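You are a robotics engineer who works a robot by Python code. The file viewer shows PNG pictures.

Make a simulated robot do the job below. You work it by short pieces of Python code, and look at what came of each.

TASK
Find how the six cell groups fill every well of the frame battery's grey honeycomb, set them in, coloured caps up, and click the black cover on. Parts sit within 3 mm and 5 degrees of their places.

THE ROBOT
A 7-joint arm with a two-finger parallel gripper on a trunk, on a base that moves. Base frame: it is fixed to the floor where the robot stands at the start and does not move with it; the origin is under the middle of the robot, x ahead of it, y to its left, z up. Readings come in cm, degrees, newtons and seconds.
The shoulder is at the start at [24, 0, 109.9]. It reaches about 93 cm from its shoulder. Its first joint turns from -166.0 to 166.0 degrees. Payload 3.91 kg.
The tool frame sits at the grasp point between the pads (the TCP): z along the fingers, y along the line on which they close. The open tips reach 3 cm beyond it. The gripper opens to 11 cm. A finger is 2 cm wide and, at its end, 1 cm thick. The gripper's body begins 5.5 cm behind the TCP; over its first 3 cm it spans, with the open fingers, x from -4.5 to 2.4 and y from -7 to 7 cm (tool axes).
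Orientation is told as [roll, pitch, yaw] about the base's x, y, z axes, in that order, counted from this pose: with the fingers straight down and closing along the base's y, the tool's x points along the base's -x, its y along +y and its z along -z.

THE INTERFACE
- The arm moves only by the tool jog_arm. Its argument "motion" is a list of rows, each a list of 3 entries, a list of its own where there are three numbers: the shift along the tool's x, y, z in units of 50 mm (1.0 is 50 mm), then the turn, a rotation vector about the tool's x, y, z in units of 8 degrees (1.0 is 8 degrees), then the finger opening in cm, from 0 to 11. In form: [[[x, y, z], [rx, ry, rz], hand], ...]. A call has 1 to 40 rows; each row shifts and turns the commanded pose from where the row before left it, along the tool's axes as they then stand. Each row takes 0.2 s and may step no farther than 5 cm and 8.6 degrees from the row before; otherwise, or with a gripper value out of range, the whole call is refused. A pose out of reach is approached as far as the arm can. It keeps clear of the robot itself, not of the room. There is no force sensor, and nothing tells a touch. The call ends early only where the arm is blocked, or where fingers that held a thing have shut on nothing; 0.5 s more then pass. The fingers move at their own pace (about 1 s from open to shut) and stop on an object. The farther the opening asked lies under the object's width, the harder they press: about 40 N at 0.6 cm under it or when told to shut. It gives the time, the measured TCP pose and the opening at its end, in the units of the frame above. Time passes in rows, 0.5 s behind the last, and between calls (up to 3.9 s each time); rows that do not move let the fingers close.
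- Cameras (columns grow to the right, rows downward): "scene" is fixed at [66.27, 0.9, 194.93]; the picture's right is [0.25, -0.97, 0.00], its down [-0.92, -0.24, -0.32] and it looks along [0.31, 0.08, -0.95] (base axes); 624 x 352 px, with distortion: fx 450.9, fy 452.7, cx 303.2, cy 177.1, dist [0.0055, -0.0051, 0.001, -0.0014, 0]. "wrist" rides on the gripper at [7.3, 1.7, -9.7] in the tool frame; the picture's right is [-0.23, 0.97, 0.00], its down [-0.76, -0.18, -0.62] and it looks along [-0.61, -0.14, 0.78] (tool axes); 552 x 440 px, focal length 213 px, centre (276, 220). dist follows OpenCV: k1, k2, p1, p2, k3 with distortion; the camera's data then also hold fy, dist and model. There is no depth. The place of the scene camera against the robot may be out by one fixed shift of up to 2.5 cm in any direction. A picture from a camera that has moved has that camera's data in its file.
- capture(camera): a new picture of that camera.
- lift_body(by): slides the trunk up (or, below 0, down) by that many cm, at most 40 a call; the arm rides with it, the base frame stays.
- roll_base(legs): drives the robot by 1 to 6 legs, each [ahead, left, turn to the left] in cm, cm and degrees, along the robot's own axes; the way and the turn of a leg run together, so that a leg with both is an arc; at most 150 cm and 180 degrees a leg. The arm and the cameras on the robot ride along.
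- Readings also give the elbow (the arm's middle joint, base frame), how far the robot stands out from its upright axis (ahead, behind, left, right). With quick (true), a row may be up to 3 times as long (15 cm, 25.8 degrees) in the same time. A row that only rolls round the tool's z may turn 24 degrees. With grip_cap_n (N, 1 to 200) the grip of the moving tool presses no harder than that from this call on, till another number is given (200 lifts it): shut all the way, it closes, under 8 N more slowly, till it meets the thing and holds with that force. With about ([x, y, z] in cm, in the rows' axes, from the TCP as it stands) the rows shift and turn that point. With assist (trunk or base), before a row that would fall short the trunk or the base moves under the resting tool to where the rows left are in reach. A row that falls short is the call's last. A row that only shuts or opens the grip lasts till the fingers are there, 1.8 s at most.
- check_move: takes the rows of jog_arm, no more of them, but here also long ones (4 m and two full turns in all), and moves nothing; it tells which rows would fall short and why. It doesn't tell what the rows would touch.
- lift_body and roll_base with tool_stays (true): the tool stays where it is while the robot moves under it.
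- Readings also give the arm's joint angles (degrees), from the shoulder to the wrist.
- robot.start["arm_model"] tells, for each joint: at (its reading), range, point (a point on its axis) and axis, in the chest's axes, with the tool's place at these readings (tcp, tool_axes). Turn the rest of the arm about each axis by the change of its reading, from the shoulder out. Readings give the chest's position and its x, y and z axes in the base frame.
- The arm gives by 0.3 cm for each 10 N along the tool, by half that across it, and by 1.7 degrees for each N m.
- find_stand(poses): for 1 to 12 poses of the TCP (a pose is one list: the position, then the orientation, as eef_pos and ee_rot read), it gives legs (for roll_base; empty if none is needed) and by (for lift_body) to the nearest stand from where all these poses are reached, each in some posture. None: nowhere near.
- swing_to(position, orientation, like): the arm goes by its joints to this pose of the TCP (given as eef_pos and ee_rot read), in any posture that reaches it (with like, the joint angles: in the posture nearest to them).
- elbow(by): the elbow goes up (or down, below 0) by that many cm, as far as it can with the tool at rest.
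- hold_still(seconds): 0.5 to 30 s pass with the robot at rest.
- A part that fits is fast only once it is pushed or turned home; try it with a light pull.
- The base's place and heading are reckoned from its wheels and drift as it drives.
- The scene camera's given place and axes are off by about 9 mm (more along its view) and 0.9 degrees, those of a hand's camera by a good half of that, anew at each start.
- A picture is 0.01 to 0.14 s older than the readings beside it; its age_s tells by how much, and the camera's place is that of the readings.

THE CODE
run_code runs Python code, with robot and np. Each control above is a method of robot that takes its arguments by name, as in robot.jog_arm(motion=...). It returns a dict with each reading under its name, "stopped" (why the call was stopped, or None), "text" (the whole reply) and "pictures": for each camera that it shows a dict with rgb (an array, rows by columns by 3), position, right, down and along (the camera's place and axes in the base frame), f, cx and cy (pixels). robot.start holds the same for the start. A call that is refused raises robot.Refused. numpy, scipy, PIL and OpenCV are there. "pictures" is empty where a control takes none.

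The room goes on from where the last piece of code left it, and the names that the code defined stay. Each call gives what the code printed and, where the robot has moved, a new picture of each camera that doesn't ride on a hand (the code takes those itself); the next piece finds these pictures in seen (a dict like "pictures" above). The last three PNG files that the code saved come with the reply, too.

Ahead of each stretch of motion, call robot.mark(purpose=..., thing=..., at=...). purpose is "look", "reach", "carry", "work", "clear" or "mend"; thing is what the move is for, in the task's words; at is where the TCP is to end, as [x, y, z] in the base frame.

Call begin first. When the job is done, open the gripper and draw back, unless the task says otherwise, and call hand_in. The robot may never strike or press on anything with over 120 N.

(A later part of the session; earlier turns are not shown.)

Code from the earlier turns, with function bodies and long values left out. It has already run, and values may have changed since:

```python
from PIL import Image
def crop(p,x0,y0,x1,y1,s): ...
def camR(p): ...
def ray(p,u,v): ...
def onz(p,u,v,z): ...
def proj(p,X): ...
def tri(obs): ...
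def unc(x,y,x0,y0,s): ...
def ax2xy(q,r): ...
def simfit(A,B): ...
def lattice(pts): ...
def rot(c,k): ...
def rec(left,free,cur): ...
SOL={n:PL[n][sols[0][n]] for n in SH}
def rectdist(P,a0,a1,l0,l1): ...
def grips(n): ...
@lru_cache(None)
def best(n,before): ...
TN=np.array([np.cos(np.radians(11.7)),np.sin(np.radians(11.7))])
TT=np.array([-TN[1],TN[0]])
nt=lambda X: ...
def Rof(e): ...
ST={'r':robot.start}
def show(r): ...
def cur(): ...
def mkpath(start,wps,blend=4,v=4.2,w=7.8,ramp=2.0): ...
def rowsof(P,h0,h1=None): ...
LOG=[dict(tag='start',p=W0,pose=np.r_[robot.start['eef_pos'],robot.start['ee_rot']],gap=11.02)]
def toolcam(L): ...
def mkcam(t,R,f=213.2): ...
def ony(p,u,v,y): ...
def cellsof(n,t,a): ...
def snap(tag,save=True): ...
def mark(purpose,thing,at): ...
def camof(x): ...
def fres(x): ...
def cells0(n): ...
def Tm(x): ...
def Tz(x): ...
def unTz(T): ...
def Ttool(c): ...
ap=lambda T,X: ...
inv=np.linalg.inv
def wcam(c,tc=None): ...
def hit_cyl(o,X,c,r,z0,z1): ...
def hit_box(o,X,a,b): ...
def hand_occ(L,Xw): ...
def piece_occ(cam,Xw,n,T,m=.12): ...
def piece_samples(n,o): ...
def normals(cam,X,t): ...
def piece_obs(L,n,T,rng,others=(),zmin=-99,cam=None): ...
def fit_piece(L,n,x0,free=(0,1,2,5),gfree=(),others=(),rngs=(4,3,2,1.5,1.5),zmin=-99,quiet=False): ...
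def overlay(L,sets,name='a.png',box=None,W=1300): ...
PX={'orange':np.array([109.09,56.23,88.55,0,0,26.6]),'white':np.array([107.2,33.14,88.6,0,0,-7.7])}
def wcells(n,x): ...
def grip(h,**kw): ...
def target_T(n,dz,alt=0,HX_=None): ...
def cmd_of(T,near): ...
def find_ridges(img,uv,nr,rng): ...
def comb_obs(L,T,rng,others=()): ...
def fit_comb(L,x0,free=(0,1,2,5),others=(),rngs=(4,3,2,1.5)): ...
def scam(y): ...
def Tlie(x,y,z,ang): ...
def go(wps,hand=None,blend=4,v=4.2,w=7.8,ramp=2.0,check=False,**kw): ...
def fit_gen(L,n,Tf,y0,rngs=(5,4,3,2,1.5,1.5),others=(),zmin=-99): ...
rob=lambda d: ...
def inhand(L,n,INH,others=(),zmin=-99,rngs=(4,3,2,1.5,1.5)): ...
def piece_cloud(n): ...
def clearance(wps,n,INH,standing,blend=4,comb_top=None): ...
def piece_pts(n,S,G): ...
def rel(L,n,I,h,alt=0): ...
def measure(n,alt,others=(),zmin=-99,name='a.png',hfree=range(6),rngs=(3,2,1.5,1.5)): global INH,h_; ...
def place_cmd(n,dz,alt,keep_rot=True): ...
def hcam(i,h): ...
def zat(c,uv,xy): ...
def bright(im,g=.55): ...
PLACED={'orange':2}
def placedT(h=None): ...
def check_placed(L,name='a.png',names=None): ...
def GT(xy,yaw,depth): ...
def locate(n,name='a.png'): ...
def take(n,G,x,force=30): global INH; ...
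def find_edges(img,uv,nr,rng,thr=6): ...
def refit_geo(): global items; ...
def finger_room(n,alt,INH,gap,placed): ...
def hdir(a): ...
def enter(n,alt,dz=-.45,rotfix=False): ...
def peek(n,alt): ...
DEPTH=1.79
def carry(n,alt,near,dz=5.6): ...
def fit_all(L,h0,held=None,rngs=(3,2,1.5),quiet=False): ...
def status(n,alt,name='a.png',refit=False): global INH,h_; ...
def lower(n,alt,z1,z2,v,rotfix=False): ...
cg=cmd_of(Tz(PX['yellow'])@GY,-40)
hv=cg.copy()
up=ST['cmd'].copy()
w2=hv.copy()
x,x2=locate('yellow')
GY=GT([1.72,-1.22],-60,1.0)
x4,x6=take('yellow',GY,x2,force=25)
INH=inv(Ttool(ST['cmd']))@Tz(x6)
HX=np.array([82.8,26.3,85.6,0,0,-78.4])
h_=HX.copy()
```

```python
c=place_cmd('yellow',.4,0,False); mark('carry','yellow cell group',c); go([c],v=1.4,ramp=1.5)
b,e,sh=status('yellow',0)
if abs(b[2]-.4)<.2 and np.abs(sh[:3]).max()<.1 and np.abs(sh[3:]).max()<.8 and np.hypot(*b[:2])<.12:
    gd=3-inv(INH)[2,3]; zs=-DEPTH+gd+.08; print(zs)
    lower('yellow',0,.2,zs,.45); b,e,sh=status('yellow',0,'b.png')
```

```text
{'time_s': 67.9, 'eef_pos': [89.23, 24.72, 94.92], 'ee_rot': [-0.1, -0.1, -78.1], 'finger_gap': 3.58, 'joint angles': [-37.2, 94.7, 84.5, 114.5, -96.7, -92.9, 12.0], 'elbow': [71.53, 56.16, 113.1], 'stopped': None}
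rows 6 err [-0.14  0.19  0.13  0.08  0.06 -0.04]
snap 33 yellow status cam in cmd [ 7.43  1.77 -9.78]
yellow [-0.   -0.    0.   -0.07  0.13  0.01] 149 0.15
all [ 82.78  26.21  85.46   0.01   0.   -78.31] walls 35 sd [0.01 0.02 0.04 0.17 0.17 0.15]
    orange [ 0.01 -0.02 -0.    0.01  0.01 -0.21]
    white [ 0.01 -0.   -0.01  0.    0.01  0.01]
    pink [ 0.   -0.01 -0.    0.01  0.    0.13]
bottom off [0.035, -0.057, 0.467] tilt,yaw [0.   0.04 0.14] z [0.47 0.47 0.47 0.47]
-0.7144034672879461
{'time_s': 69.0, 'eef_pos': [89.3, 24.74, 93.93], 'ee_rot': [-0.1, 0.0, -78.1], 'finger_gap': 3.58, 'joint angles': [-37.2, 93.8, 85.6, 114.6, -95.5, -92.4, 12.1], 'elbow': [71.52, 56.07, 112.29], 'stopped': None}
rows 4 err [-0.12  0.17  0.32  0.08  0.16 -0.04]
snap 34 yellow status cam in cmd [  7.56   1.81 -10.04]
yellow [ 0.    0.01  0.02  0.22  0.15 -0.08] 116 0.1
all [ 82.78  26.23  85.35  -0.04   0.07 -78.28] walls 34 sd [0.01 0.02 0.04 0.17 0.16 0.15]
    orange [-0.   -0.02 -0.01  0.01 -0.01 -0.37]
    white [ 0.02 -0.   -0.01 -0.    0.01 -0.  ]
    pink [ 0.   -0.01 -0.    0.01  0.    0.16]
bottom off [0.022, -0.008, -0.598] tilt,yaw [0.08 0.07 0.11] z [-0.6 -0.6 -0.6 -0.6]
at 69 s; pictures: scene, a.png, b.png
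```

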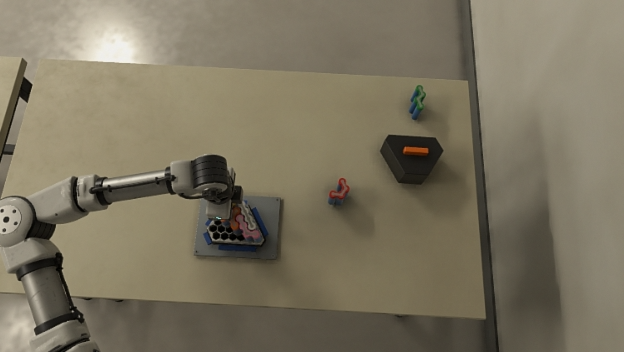

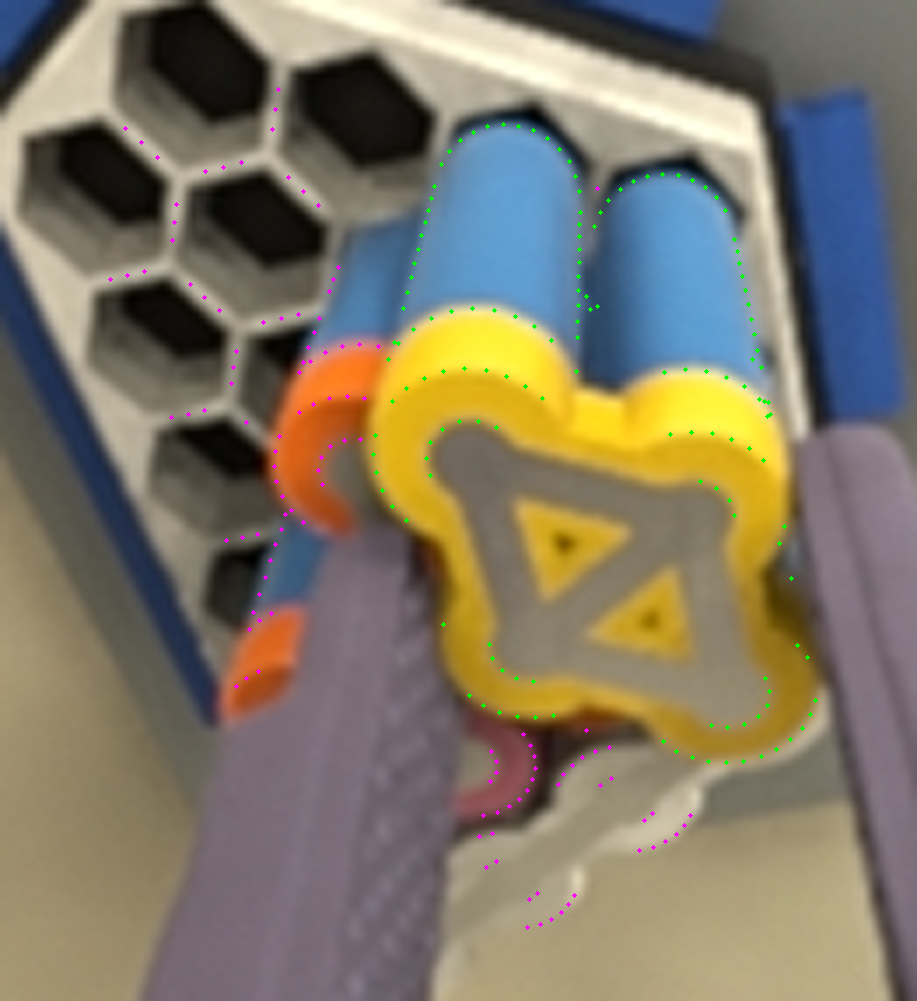

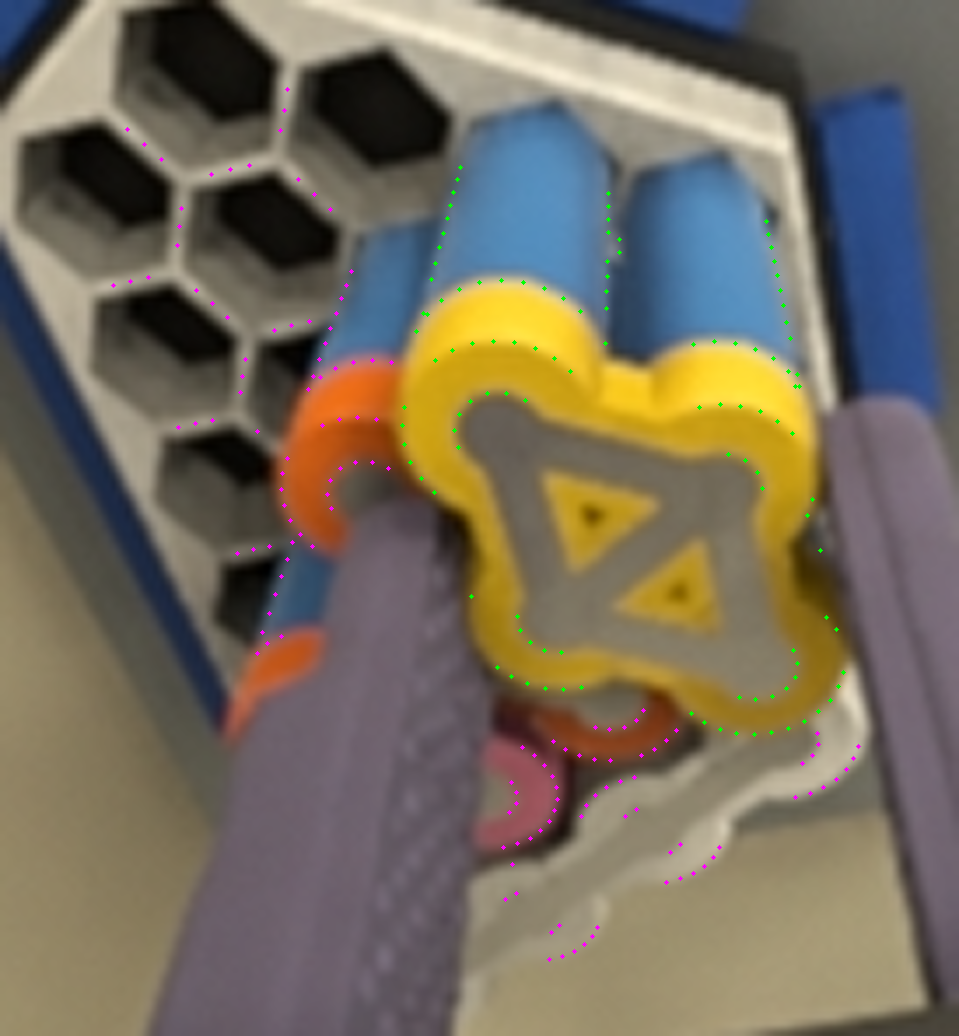

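```python
def release(n,h,dz=.15):
    c=ST['cmd'].copy(); c[2]+=dz; mark('clear',n+' cell group',c)
    rows=rowsof(np.array([ST['cmd'],c]),ST['hand'])+[[[0,0,0],[0,0,0],h]]
    show(robot.jog_arm(motion=rows)); ST['cmd']=c; ST['hand']=h
def verify(n,name='b.png'):
    snap(n+' released',False); L=LOG[-1]; alt=PLACED.pop(n)
    h,uvh=fit_all(L,h_,(n,target_T(n,-DEPTH,alt,h_))); T=target_T(n,-DEPTH,alt,h)
    y,uv=fit_gen(L,n,lambda y:T@Tz([*y[:3],0,0,y[3]]),np.zeros(4),rngs=(3,2,1.5,1.5),others=placedT(h),zmin=h[2]+.1); PLACED[n]=alt; overlay(L,[uv,uvh],name); return y
release('yellow',4.4)
PLACED['yellow']=0; y=verify('yellow')
GRD=GT([2.415,2.81],120,1.6); PX['red'][:3]+=[0,-.3,.05]
cg=cmd_of(Tz(PX['red'])@GRD,30); hv=cg.copy(); hv[2]=92.7; print(cg,SOL['red'])
finger_room('red',0,inv(GRD),2.4,list(PLACED))
if np.abs(y[:3]).max()<.2:
    up=ST['cmd'].copy(); up[2]+=3.5; w2=hv.copy(); w2[2]=96.5
    mark('reach','red cell group',cg)
    r=go([up,w2,hv],hand=2.5,blend=[3,6])
    x,x2=locate('red')
```

```text
{'time_s': 69.9, 'eef_pos': [89.29, 24.74, 93.94], 'ee_rot': [-0.2, 0.0, -78.1], 'finger_gap': 4.38, 'joint angles': [-37.2, 93.8, 85.5, 114.6, -95.5, -92.4, 12.0], 'elbow': [71.52, 56.07, 112.29], 'stopped': None}
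snap 35 yellow released cam in cmd [ 7.56  1.81 -9.9 ]
all [ 82.79  26.23  85.48  -0.05   0.02 -78.22] walls 34 sd [0.01 0.02 0.04 0.16 0.16 0.14]
    orange [-0.   -0.   -0.01  0.   -0.   -0.09]
    white [ 0.02  0.   -0.01 -0.    0.02 -0.03]
    pink [-0.   -0.01 -0.01  0.01 -0.    0.16]
yellow [ 0.   -0.01 -0.01 -0.03] 120 0.15
[103.03  -1.08  89.95   0.     0.    37.52] [(4, [(-1, 2), (-1, 1), (0, 0), (1, 0)])]
{'orange': 0.36, 'white': 4.78, 'pink': 3.11, 'yellow': 2.11}
{'time_s': 74.0, 'eef_pos': [102.9, -0.96, 92.73], 'ee_rot': [-0.2, -0.2, 37.3], 'finger_gap': 2.51, 'joint angles': [11.6, 95.9, 94.4, 59.1, -97.2, -89.1, -96.0], 'elbow': [80.9, 28.0, 113.5], 'stopped': None}
rows 18 err [-0.13  0.12  0.03 -0.2  -0.2  -0.22]
snap 36 red hover cam in cmd [ 7.37  1.87 -9.59]
red [ 99.97   1.16  88.55   0.     0.   -81.06] n 185 mad 0.18 {}
red [ 99.95   1.14  88.6    0.     0.   -81.06] n 187 mad 0.21 {}
at 74 s; pictures: scene, b.png, a.png
```

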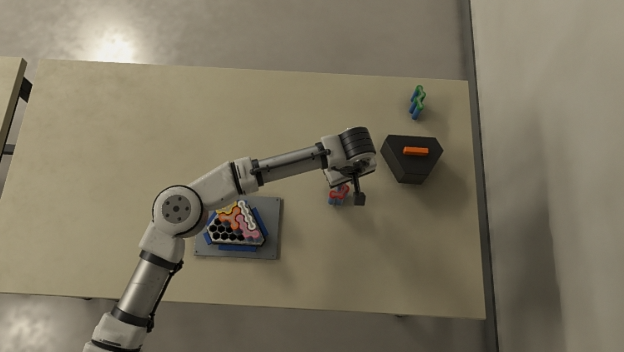

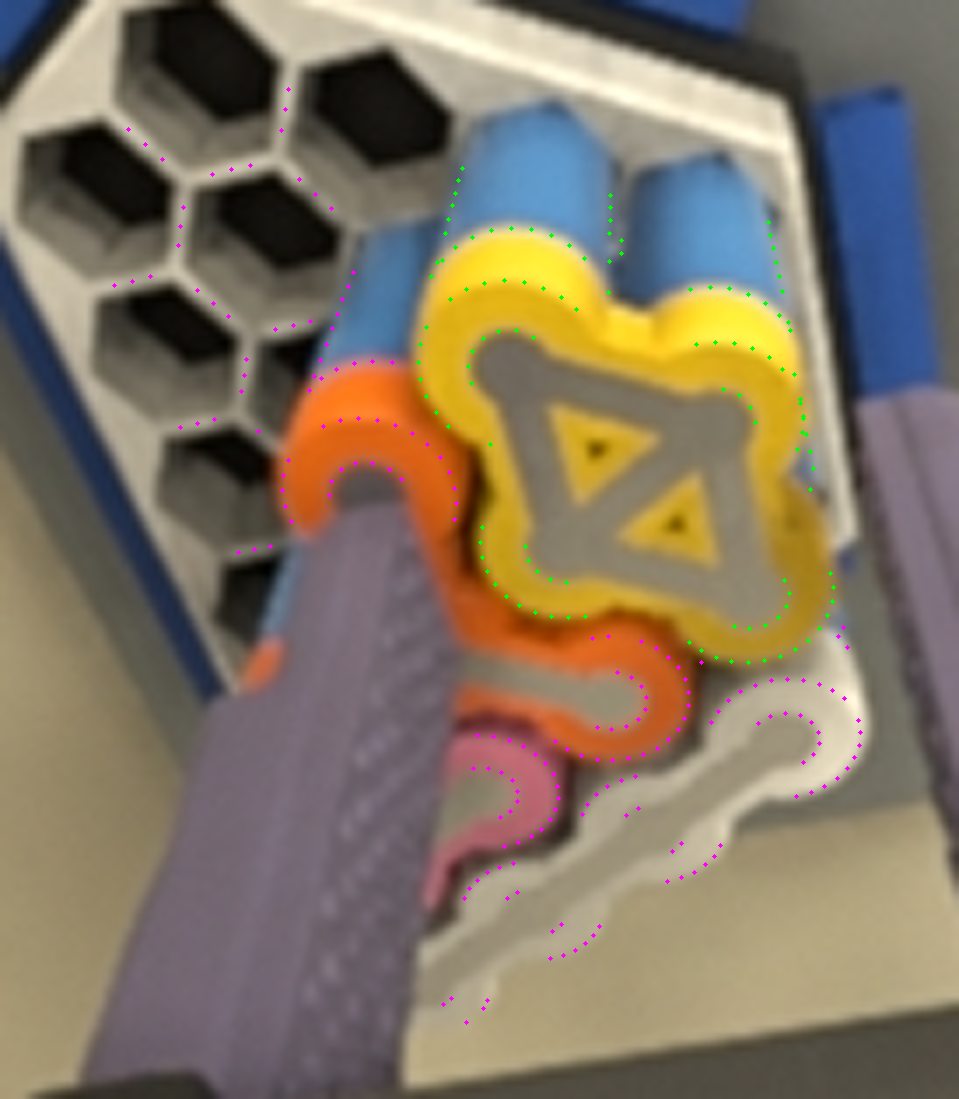

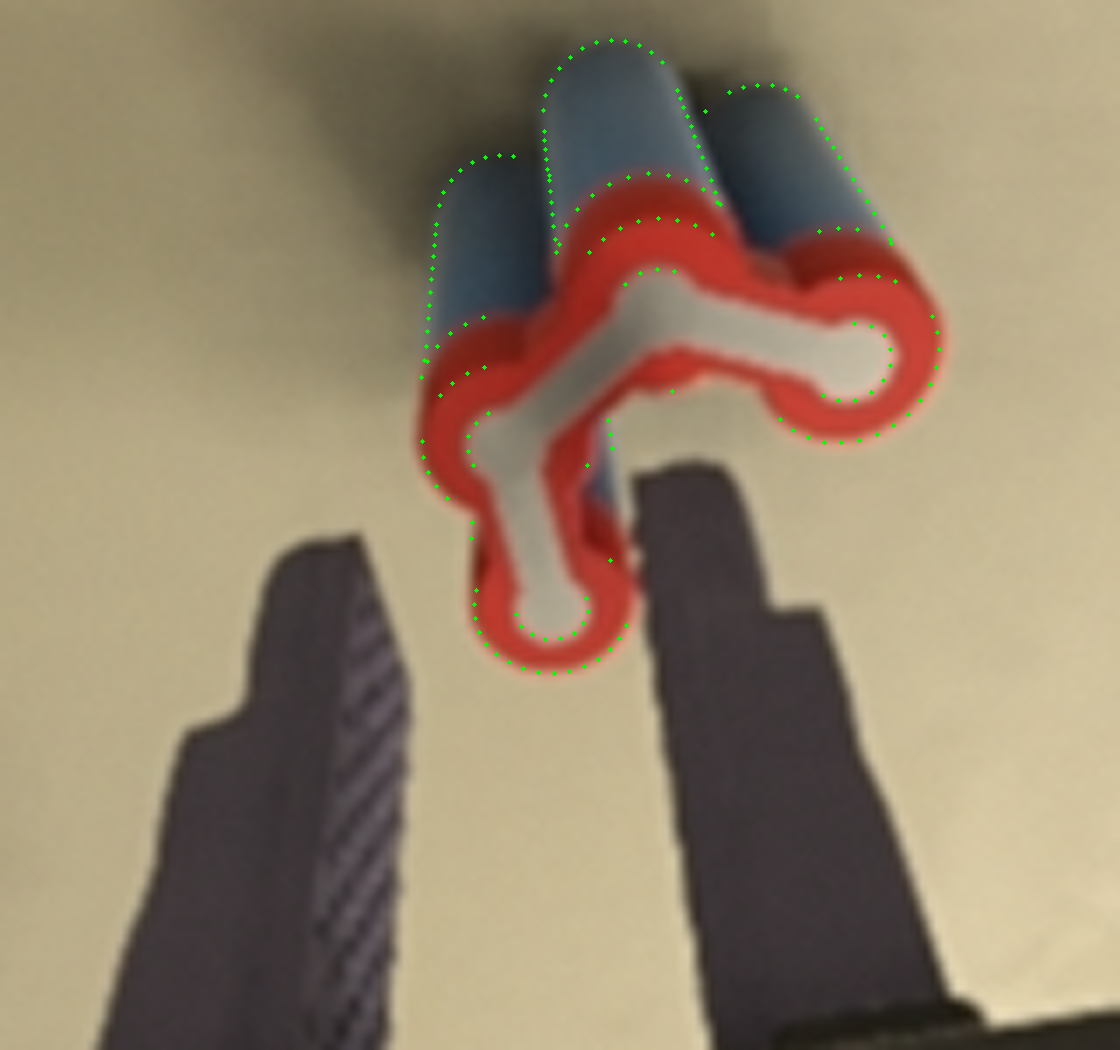

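```python
x4,x6=take('red',GRD,(x+x2)/2,force=30)
Image.fromarray(bright(crop(LOG[-2]['p'],0,0,552,300,3),.7)).save('b.png')
```

```text
{'time_s': 74.9, 'eef_pos': [102.92, -0.64, 89.98], 'ee_rot': [0.0, 0.0, 38.5], 'finger_gap': 2.51, 'joint angles': [11.2, 94.4, 96.4, 59.6, -96.9, -86.6, -97.3], 'elbow': [81.23, 28.32, 112.11], 'stopped': None}
rows 3 err [-0.19  0.16  0.    0.    0.   -0.44]
{'time_s': 75.7, 'eef_pos': [102.93, -0.64, 89.98], 'ee_rot': [-0.1, 0.0, 38.5], 'finger_gap': 1.81, 'joint angles': [11.2, 94.4, 96.4, 59.6, -96.9, -86.6, -97.3], 'elbow': [81.23, 28.32, 112.11], 'stopped': None}
snap 37 red gripped cam in cmd [ 7.23  1.92 -9.71]
red [ 99.95   1.08  88.58   0.     0.   -80.56] n 169 mad 0.22 {}
red [ 99.94   1.08  88.58  -0.21   0.1  -80.62] n 169 mad 0.2 {}
grip point in piece [2.37 2.82 1.4 ]
at 76 s; pictures: scene, a.png, b.png
```

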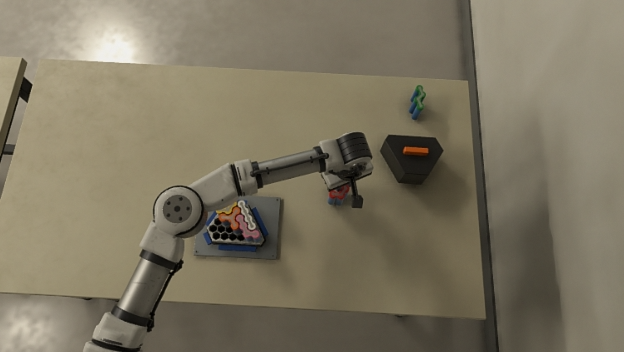

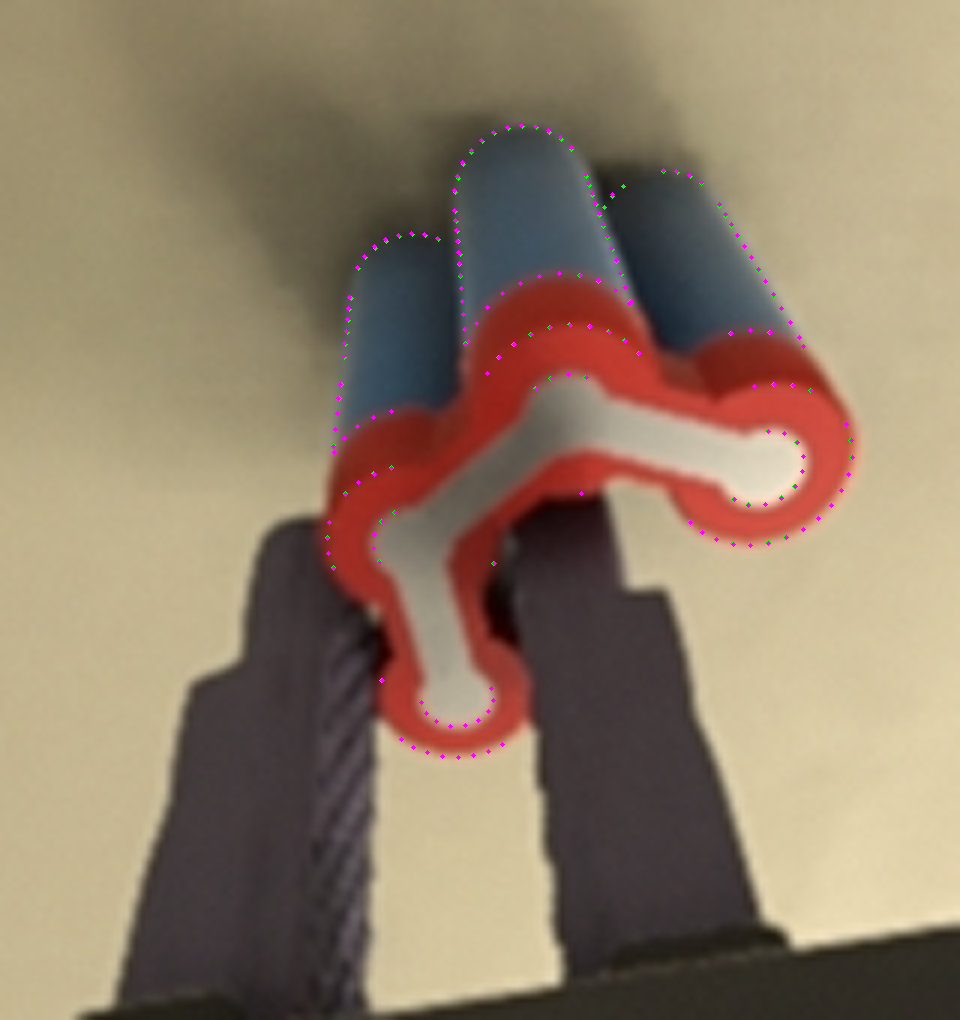

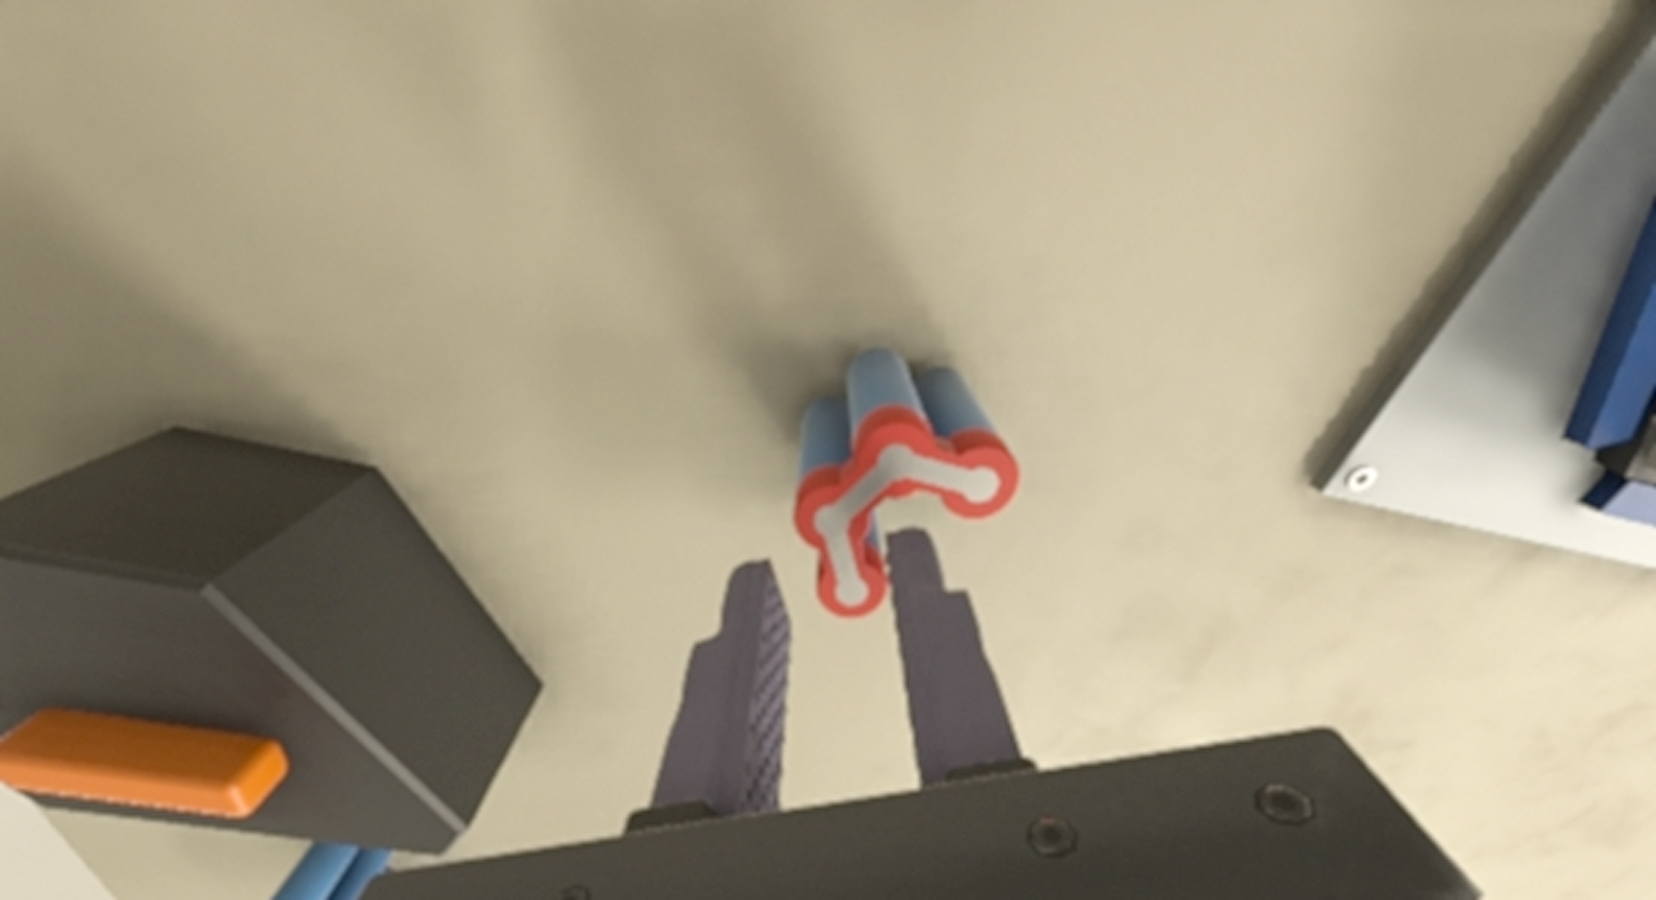

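```python
INH=inv(Ttool(ST['cmd']))@Tz(x6); HX=np.array([82.77,26.21,85.52,0,0,-78.25])
c=cmd_of(target_T('red',.5,0)@inv(INH),-78); print(c)
c1=c.copy(); c1[2]+=7.2; c1[:3]+=.9*hdir(210)
up=ST['cmd'].copy(); up[2]=c1[2]; up[5]-=12; u0=ST['cmd'].copy(); u0[2]+=2
mark('carry','red cell group',c)
r=go([u0,up,c1,c],blend=[1,5,2],v=3.2,w=7,ramp=3)
h_=HX.copy(); b,e,sh=status('red',0,refit=True)
```

```text
[ 83.06  24.99  94.27   0.1   -0.2  -78.69]
{'time_s': 80.9, 'eef_pos': [82.95, 25.07, 94.43], 'ee_rot': [0.0, -0.3, -78.9], 'finger_gap': 1.81, 'joint angles': [-42.7, 94.0, 83.5, 127.0, -97.1, -92.5, 5.8], 'elbow': [69.06, 58.7, 112.79], 'stopped': None}
rows 24 err [-0.11  0.08  0.16 -0.1  -0.1  -0.21]
snap 38 red status cam in cmd [ 7.54  1.67 -9.77]
red [ 0.01 -0.01  0.04 -0.02  0.13  0.09] 172 0.18
all [ 82.79  26.24  85.49   0.06  -0.   -78.17] walls 0 sd [0.04 0.05 0.06 0.18 0.18 0.34]
    orange [ 0.01 -0.01  0.   -0.   -0.   -0.18]
    white [ 0.02 -0.   -0.    0.    0.01 -0.06]
    pink [ 0.01 -0.   -0.    0.01  0.01  0.22]
    yellow [ 0.   -0.01  0.    0.02  0.   -0.08]
bottom off [0.021, -0.017, 0.571] tilt,yaw [ 0.1  -0.11  0.02] z [0.57 0.57 0.57 0.57]
at 81 s; pictures: scene, a.png
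```

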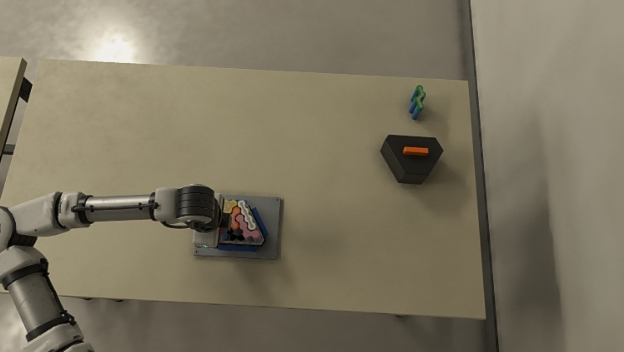

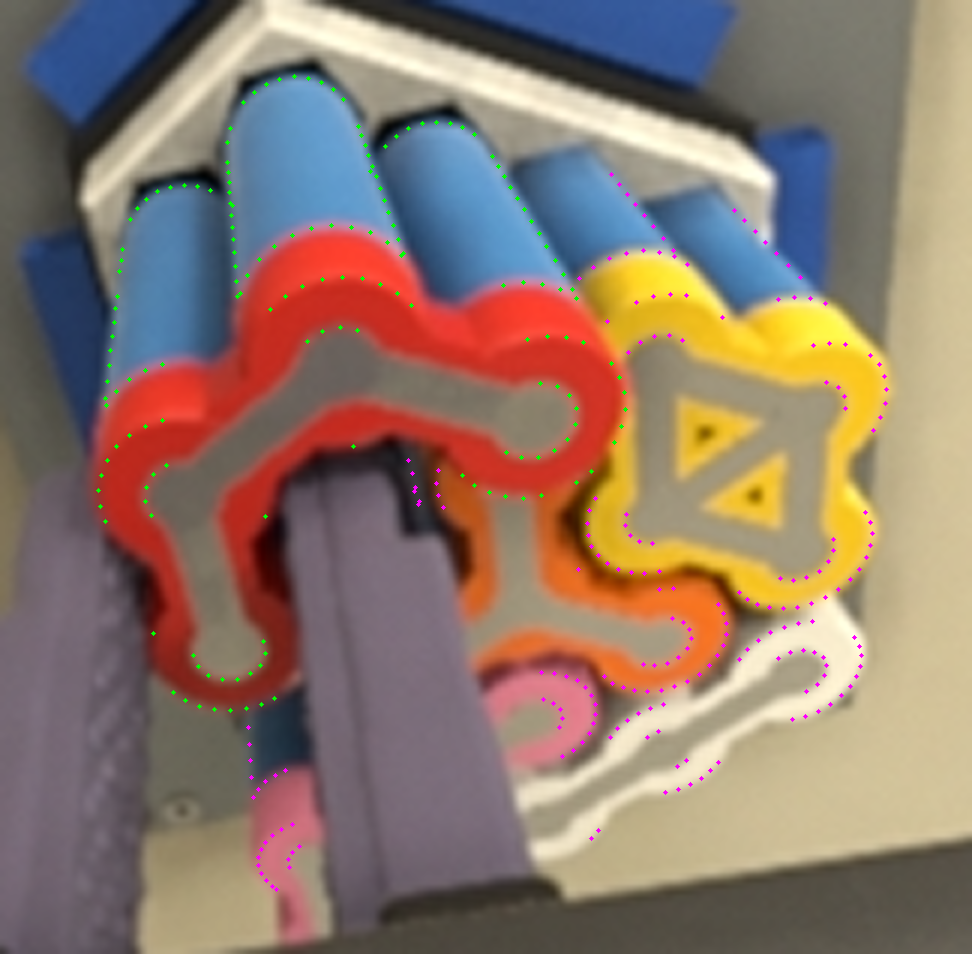

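```python
lower('red',0,.2,-.5,.45); b,e,sh=status('red',0)
if abs(b[2]+.5)<.17 and np.abs(sh[:3]).max()<.1 and np.abs(sh[3:]).max()<.8:
    c=ST['cmd'].copy(); c[2]-=DEPTH+b[2]-.03; mark('carry','red cell group',c); go([c],v=.7,ramp=1)
    mark('clear','red cell group',c); grip(2.4)
    PLACED['red']=0; y=verify('red')
```

```text
{'time_s': 82.2, 'eef_pos': [83.02, 25.17, 93.3], 'ee_rot': [0.1, -0.3, -78.8], 'finger_gap': 1.81, 'joint angles': [-42.7, 93.2, 84.8, 127.2, -95.6, -91.9, 5.8], 'elbow': [69.2, 58.93, 111.9], 'stopped': None}
rows 4 err [-0.05  0.15  0.1  -0.   -0.1  -0.11]
snap 39 red status cam in cmd [ 7.49  1.69 -9.77]
red [-0.    0.   -0.   -0.54 -0.5  -0.08] 140 0.18
all [ 82.78  26.27  85.48   0.06  -0.06 -78.27] walls 0 sd [0.04 0.05 0.05 0.17 0.17 0.35]
    orange [ 0.    0.    0.    0.    0.   -0.17]
    white [ 0.02 -0.   -0.    0.    0.01 -0.05]
    pink [ 0.01 -0.   -0.    0.01  0.01  0.23]
    yellow [-0.   -0.01  0.    0.02 -0.   -0.12]
bottom off [0.023, 0.007, -0.492] tilt,yaw [ 0.05 -0.1   0.11] z [-0.49 -0.49 -0.49 -0.49]
{'time_s': 83.1, 'eef_pos': [83.03, 25.18, 92.06], 'ee_rot': [0.2, -0.3, -78.8], 'finger_gap': 1.81, 'joint angles': [-42.7, 92.2, 86.5, 127.4, -93.8, -91.2, 5.7], 'elbow': [69.11, 58.34, 111.36], 'stopped': None}
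rows 3 err [-0.04  0.16  0.13  0.1  -0.1  -0.11]
{'time_s': 83.9, 'eef_pos': [82.9, 25.18, 91.94], 'ee_rot': [0.2, -0.2, -78.8], 'finger_gap': 2.4, 'joint angles': [-42.7, 92.1, 86.6, 127.4, -93.7, -91.2, 5.7], 'elbow': [68.94, 58.51, 111.12], 'stopped': None}
snap 40 red released cam in cmd [ 7.49  1.72 -9.74]
all [ 82.77  26.29  85.57   0.06   0.01 -78.26] walls 0 sd [0.04 0.05 0.05 0.17 0.17 0.35]
    orange [ 0.01  0.    0.01  0.    0.   -0.28]
    white [ 0.01  0.   -0.   -0.    0.01  0.02]
    pink [-0.    0.    0.   -0.   -0.01  0.03]
    yellow [-0.01 -0.01 -0.01  0.03 -0.   -0.15]
red [-0.02  0.03  0.01  0.13] 142 0.2
at 84 s; pictures: scene, a.png, b.png
```

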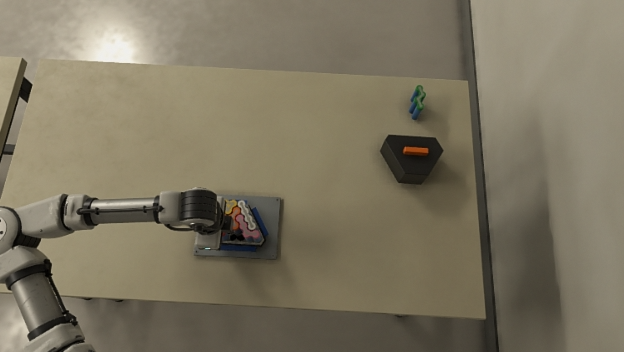

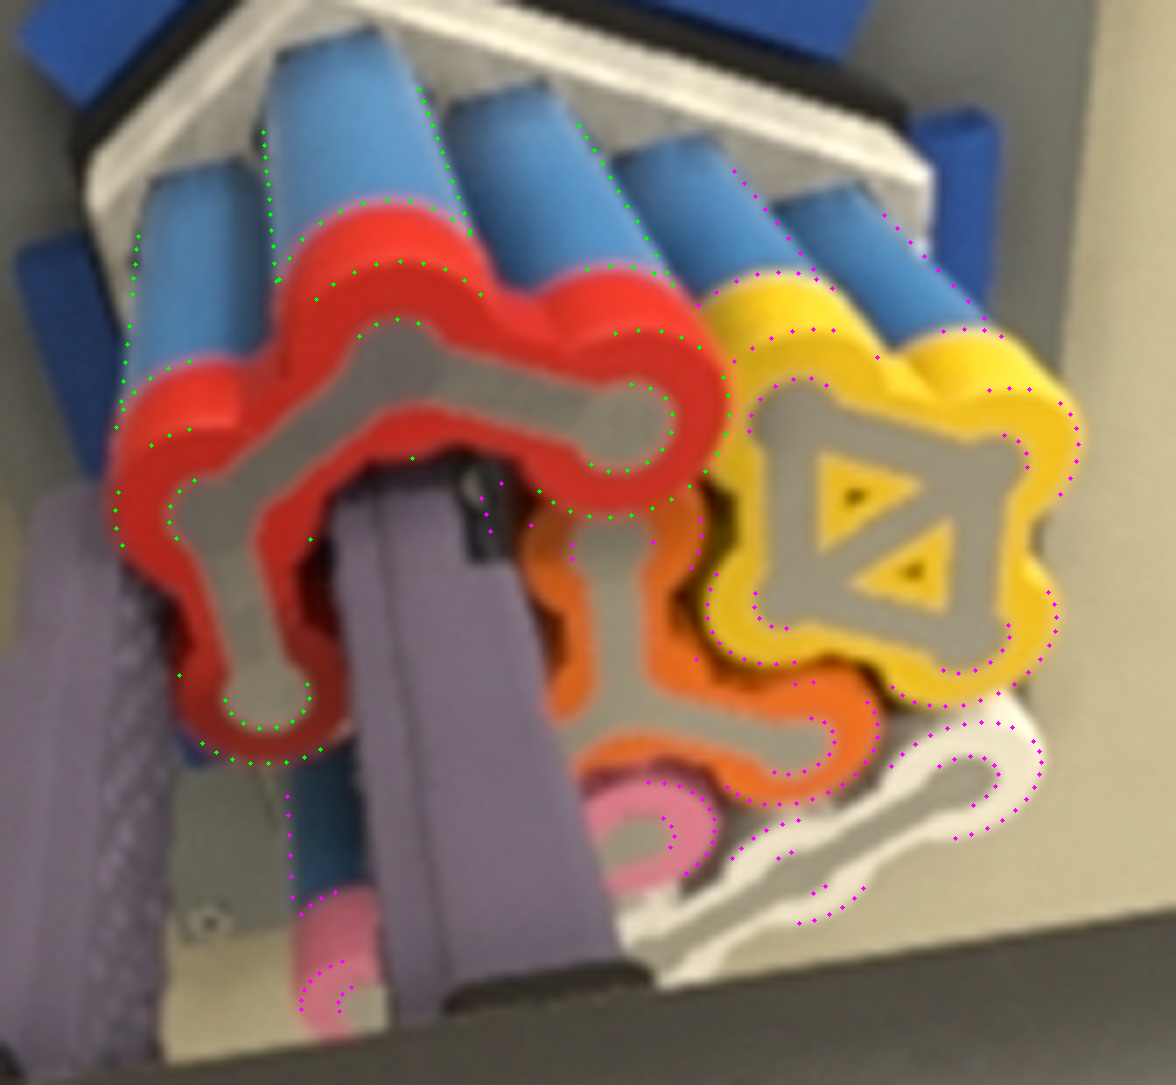

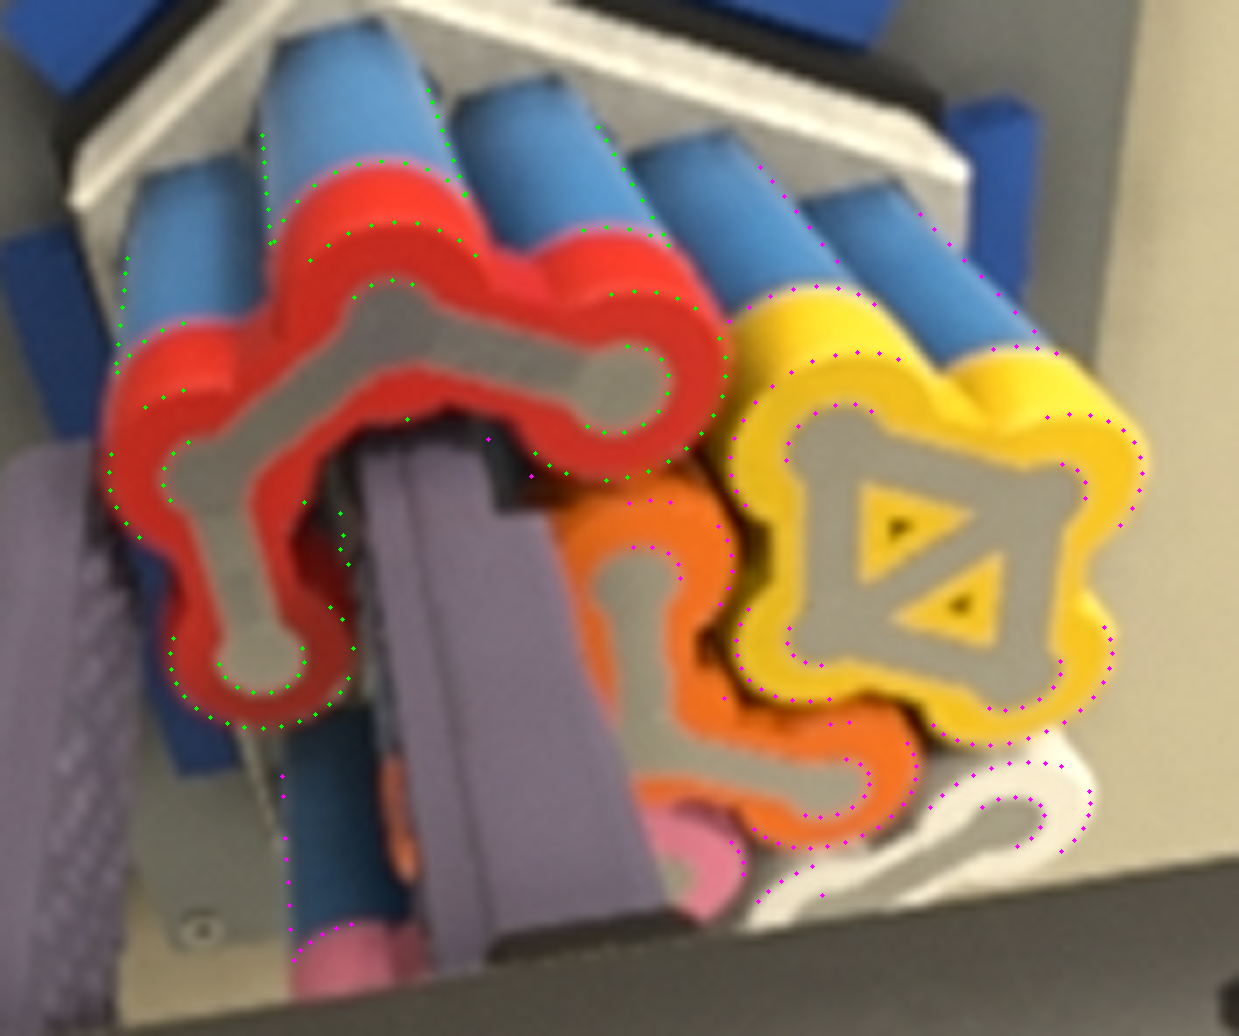

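```python
c=ST['cmd'].copy(); c[2]=98.5; mark('clear','red cell group',c); go([c],v=3)
snap('five placed',False); h_,uvh=fit_all(LOG[-1],h_); overlay(LOG[-1],[uvh],'a.png')
HXA=h_.copy(); offA=cur()-ST['cmd']
bx,by,bh=ST['r']['robot x, y, heading']; d=35.3*TN-25*TT-[bx,by]; a=np.radians(bh); leg=np.array([[np.cos(a),np.sin(a)],[-np.sin(a),np.cos(a)]])@d; print(leg)
mark('reach','green cell group',c[:3]+np.r_[d,0])
r=robot.roll_base(legs=[[float(leg[0]),float(leg[1]),0]]); print(r['text']); ST['r']=r; ST['cmd']=cur()
p=snap('standB')
```

```text
{'time_s': 85.3, 'eef_pos': [82.85, 25.21, 98.65], 'ee_rot': [0.2, -0.2, -78.8], 'finger_gap': 2.4, 'joint angles': [-42.4, 96.9, 77.9, 125.4, -102.6, -95.5, 6.1], 'elbow': [68.84, 58.44, 114.68], 'stopped': None}
rows 5 err [-0.22  0.19  0.15  0.1   0.   -0.11]
snap 41 five placed cam in cmd [ 7.36  1.69 -9.89]
all [ 82.79  26.29  85.55   0.09  -0.05 -78.17] walls 1 sd [0.03 0.04 0.05 0.16 0.16 0.26]
    orange [ 0.02 -0.    0.01  0.    0.01  0.04]
    white [ 0.01  0.01 -0.01 -0.01  0.01  0.1 ]
    pink [ 0.   -0.01 -0.01  0.01  0.   -0.17]
    yellow [-0.01 -0.01 -0.    0.   -0.01 -0.01]
    red [-0.01  0.03  0.02 -0.02 -0.01  0.1 ]
[  8.35 -46.78]
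time_s: 89.5
eef_pos: [100.32, -18.01, 98.64]
ee_rot: [0.2, -0.2, -78.8]
finger_gap: 2.4
joint angles: [-42.4, 96.9, 77.9, 125.4, -102.6, -95.5, 6.1]
elbow: [86.28, 15.33, 114.75]
trunk travel left (down, up): [-61.2, 7.1]
robot x, y, heading: [39.5, -16.21, 11.7]
stands out: [65.2, 34.0, 34.0, 34.0]
chest position: [52.81, -13.74, 109.72]
chest axes: [[0.9793, 0.2025, 0.0002], [-0.2025, 0.9793, -0.0003], [-0.0002, 0.0003, 1.0]]
snap 42 standB cam in cmd [ 7.31  1.83 -9.66]
at 90 s; pictures: scene, a.png, w42.png
```

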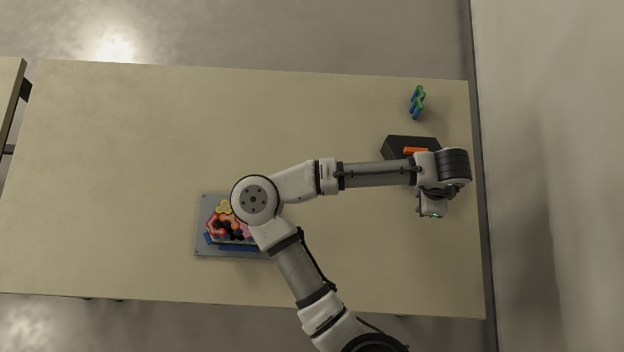

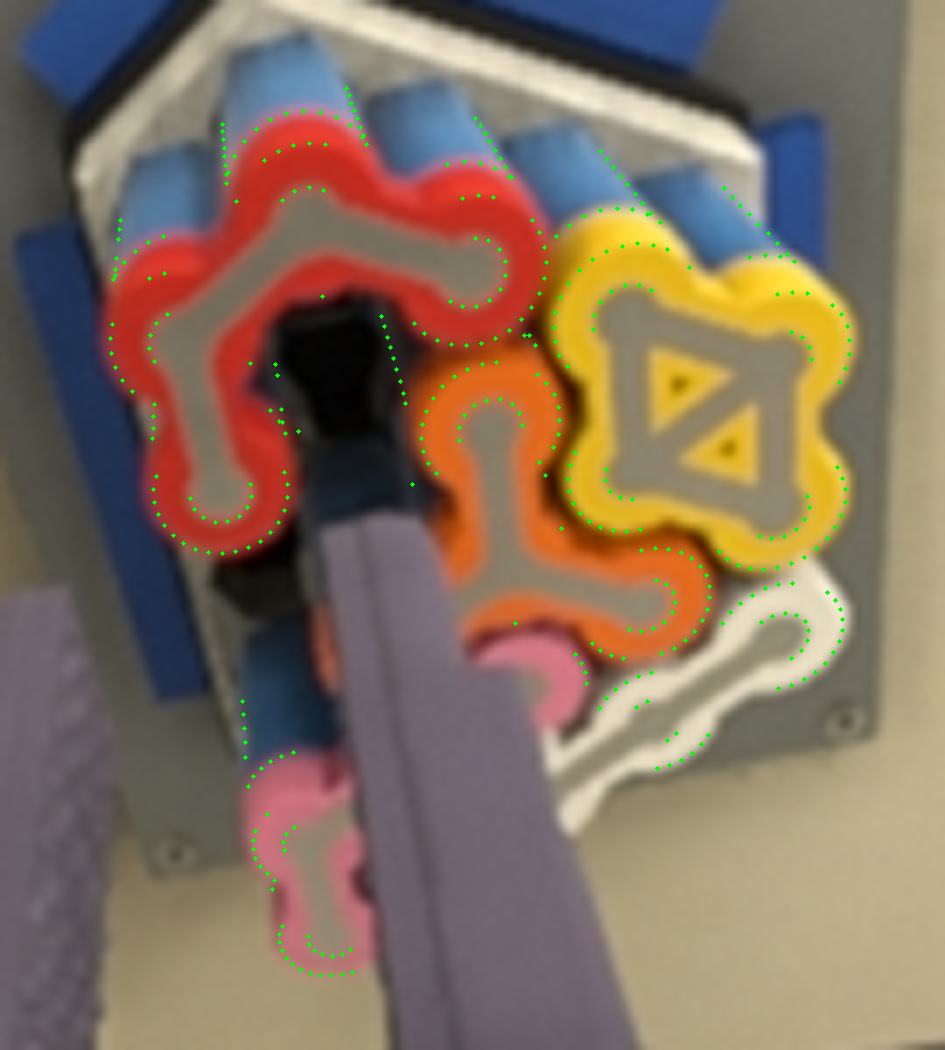

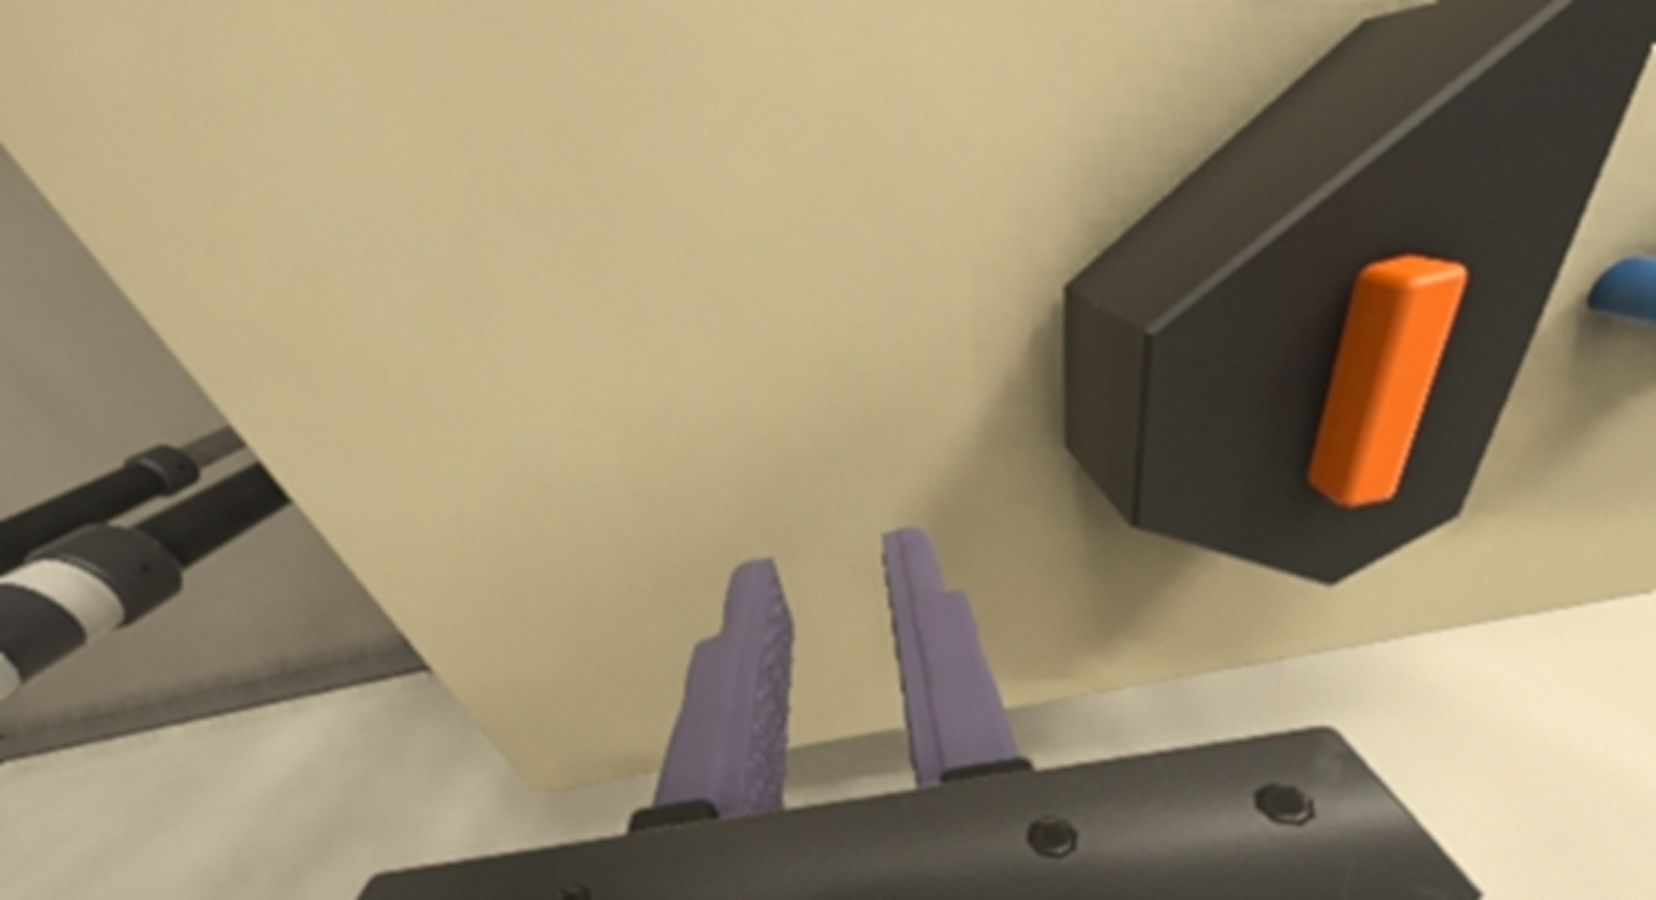

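```python
ZB=81.72
c36,c42=wcam(LOG[36]['cmd']),wcam(LOG[42]['cmd'])
for c_,b_,t_ in [(c36,(375,467),(207,586)),(c42,(1066,287),(1148,331))]:
    X=onz(c_,*unc(*b_,0,0,3),ZB); print(X,zat(c_,unc(*t_,0,0,3),X[:2]))
print(onz(c36,*unc(175,428,0,0,3),ZB),onz(c42,*unc(1065,445,0,0,3),ZB))
print(onz(c36,*unc(543,686,0,0,3),ZB),onz(c42,*unc(1365,20,0,0,3),ZB))
drift=onz(c42,*unc(1066,287,0,0,3),ZB)-onz(c36,*unc(375,467,0,0,3),ZB); print(drift)
print('handle',tri([(c36,*unc(237,797,0,0,3)),({**c42,'position':c42['position']-drift},*unc(1465,272,0,0,3))]))
GG=GT([.78,0],180,1.0); PX['green'][:3]+=drift+[0,-.2,.05]
cg=cmd_of(Tz(PX['green'])@GG,-140); hv=cg.copy(); hv[2]=93; print(cg,SOL['green'])
w2=hv.copy(); w2[2]=98
mark('reach','green cell group',cg)
r=go([w2,hv],hand=3.4,blend=[6])
x,x2=locate('green')
Image.fromarray(bright(crop(LOG[-1]['p'],0,0,552,300,3),.7)).save('b.png')
```

```text
[109.65 -14.85  81.72] [109.68 -14.82  89.19]
[109.13 -14.34  81.72] [109.14 -14.32  89.19]
[110.87 -20.69  81.72] [110.23 -20.21  81.72]
[117.23  -8.2   81.72] [116.73  -7.63  81.72]
[-0.53  0.51  0.  ]
handle (array([115.99, -13.63,  90.79]), [np.float64(0.26), np.float64(0.26)])
[ 129.56  -14.98   90.55    0.      0.   -146.81] [(0, [(0, 1), (1, 1), (2, 0), (3, 0)]), (3, [(3, 0), (2, 0), (1, 1), (0, 1)])]
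{'time_s': 92.3, 'eef_pos': [129.72, -15.02, 92.97], 'ee_rot': [-0.3, 0.1, -146.9], 'finger_gap': 3.42, 'joint angles': [-12.8, 91.4, 85.7, 54.7, -88.5, -94.5, 116.6], 'elbow': [96.98, -0.08, 110.78], 'stopped': None}
rows 12 err [ 0.16 -0.04 -0.03 -0.3   0.1  -0.09]
snap 43 green hover cam in cmd [ 7.49  1.97 -9.69]
green [129.19 -14.92  88.55   0.     0.    32.56] n 189 mad 0.37 {}
green [129.23 -14.9   88.72   0.     0.    32.48] n 193 mad 0.22 {}
at 92 s; pictures: scene, a.png, b.png
```

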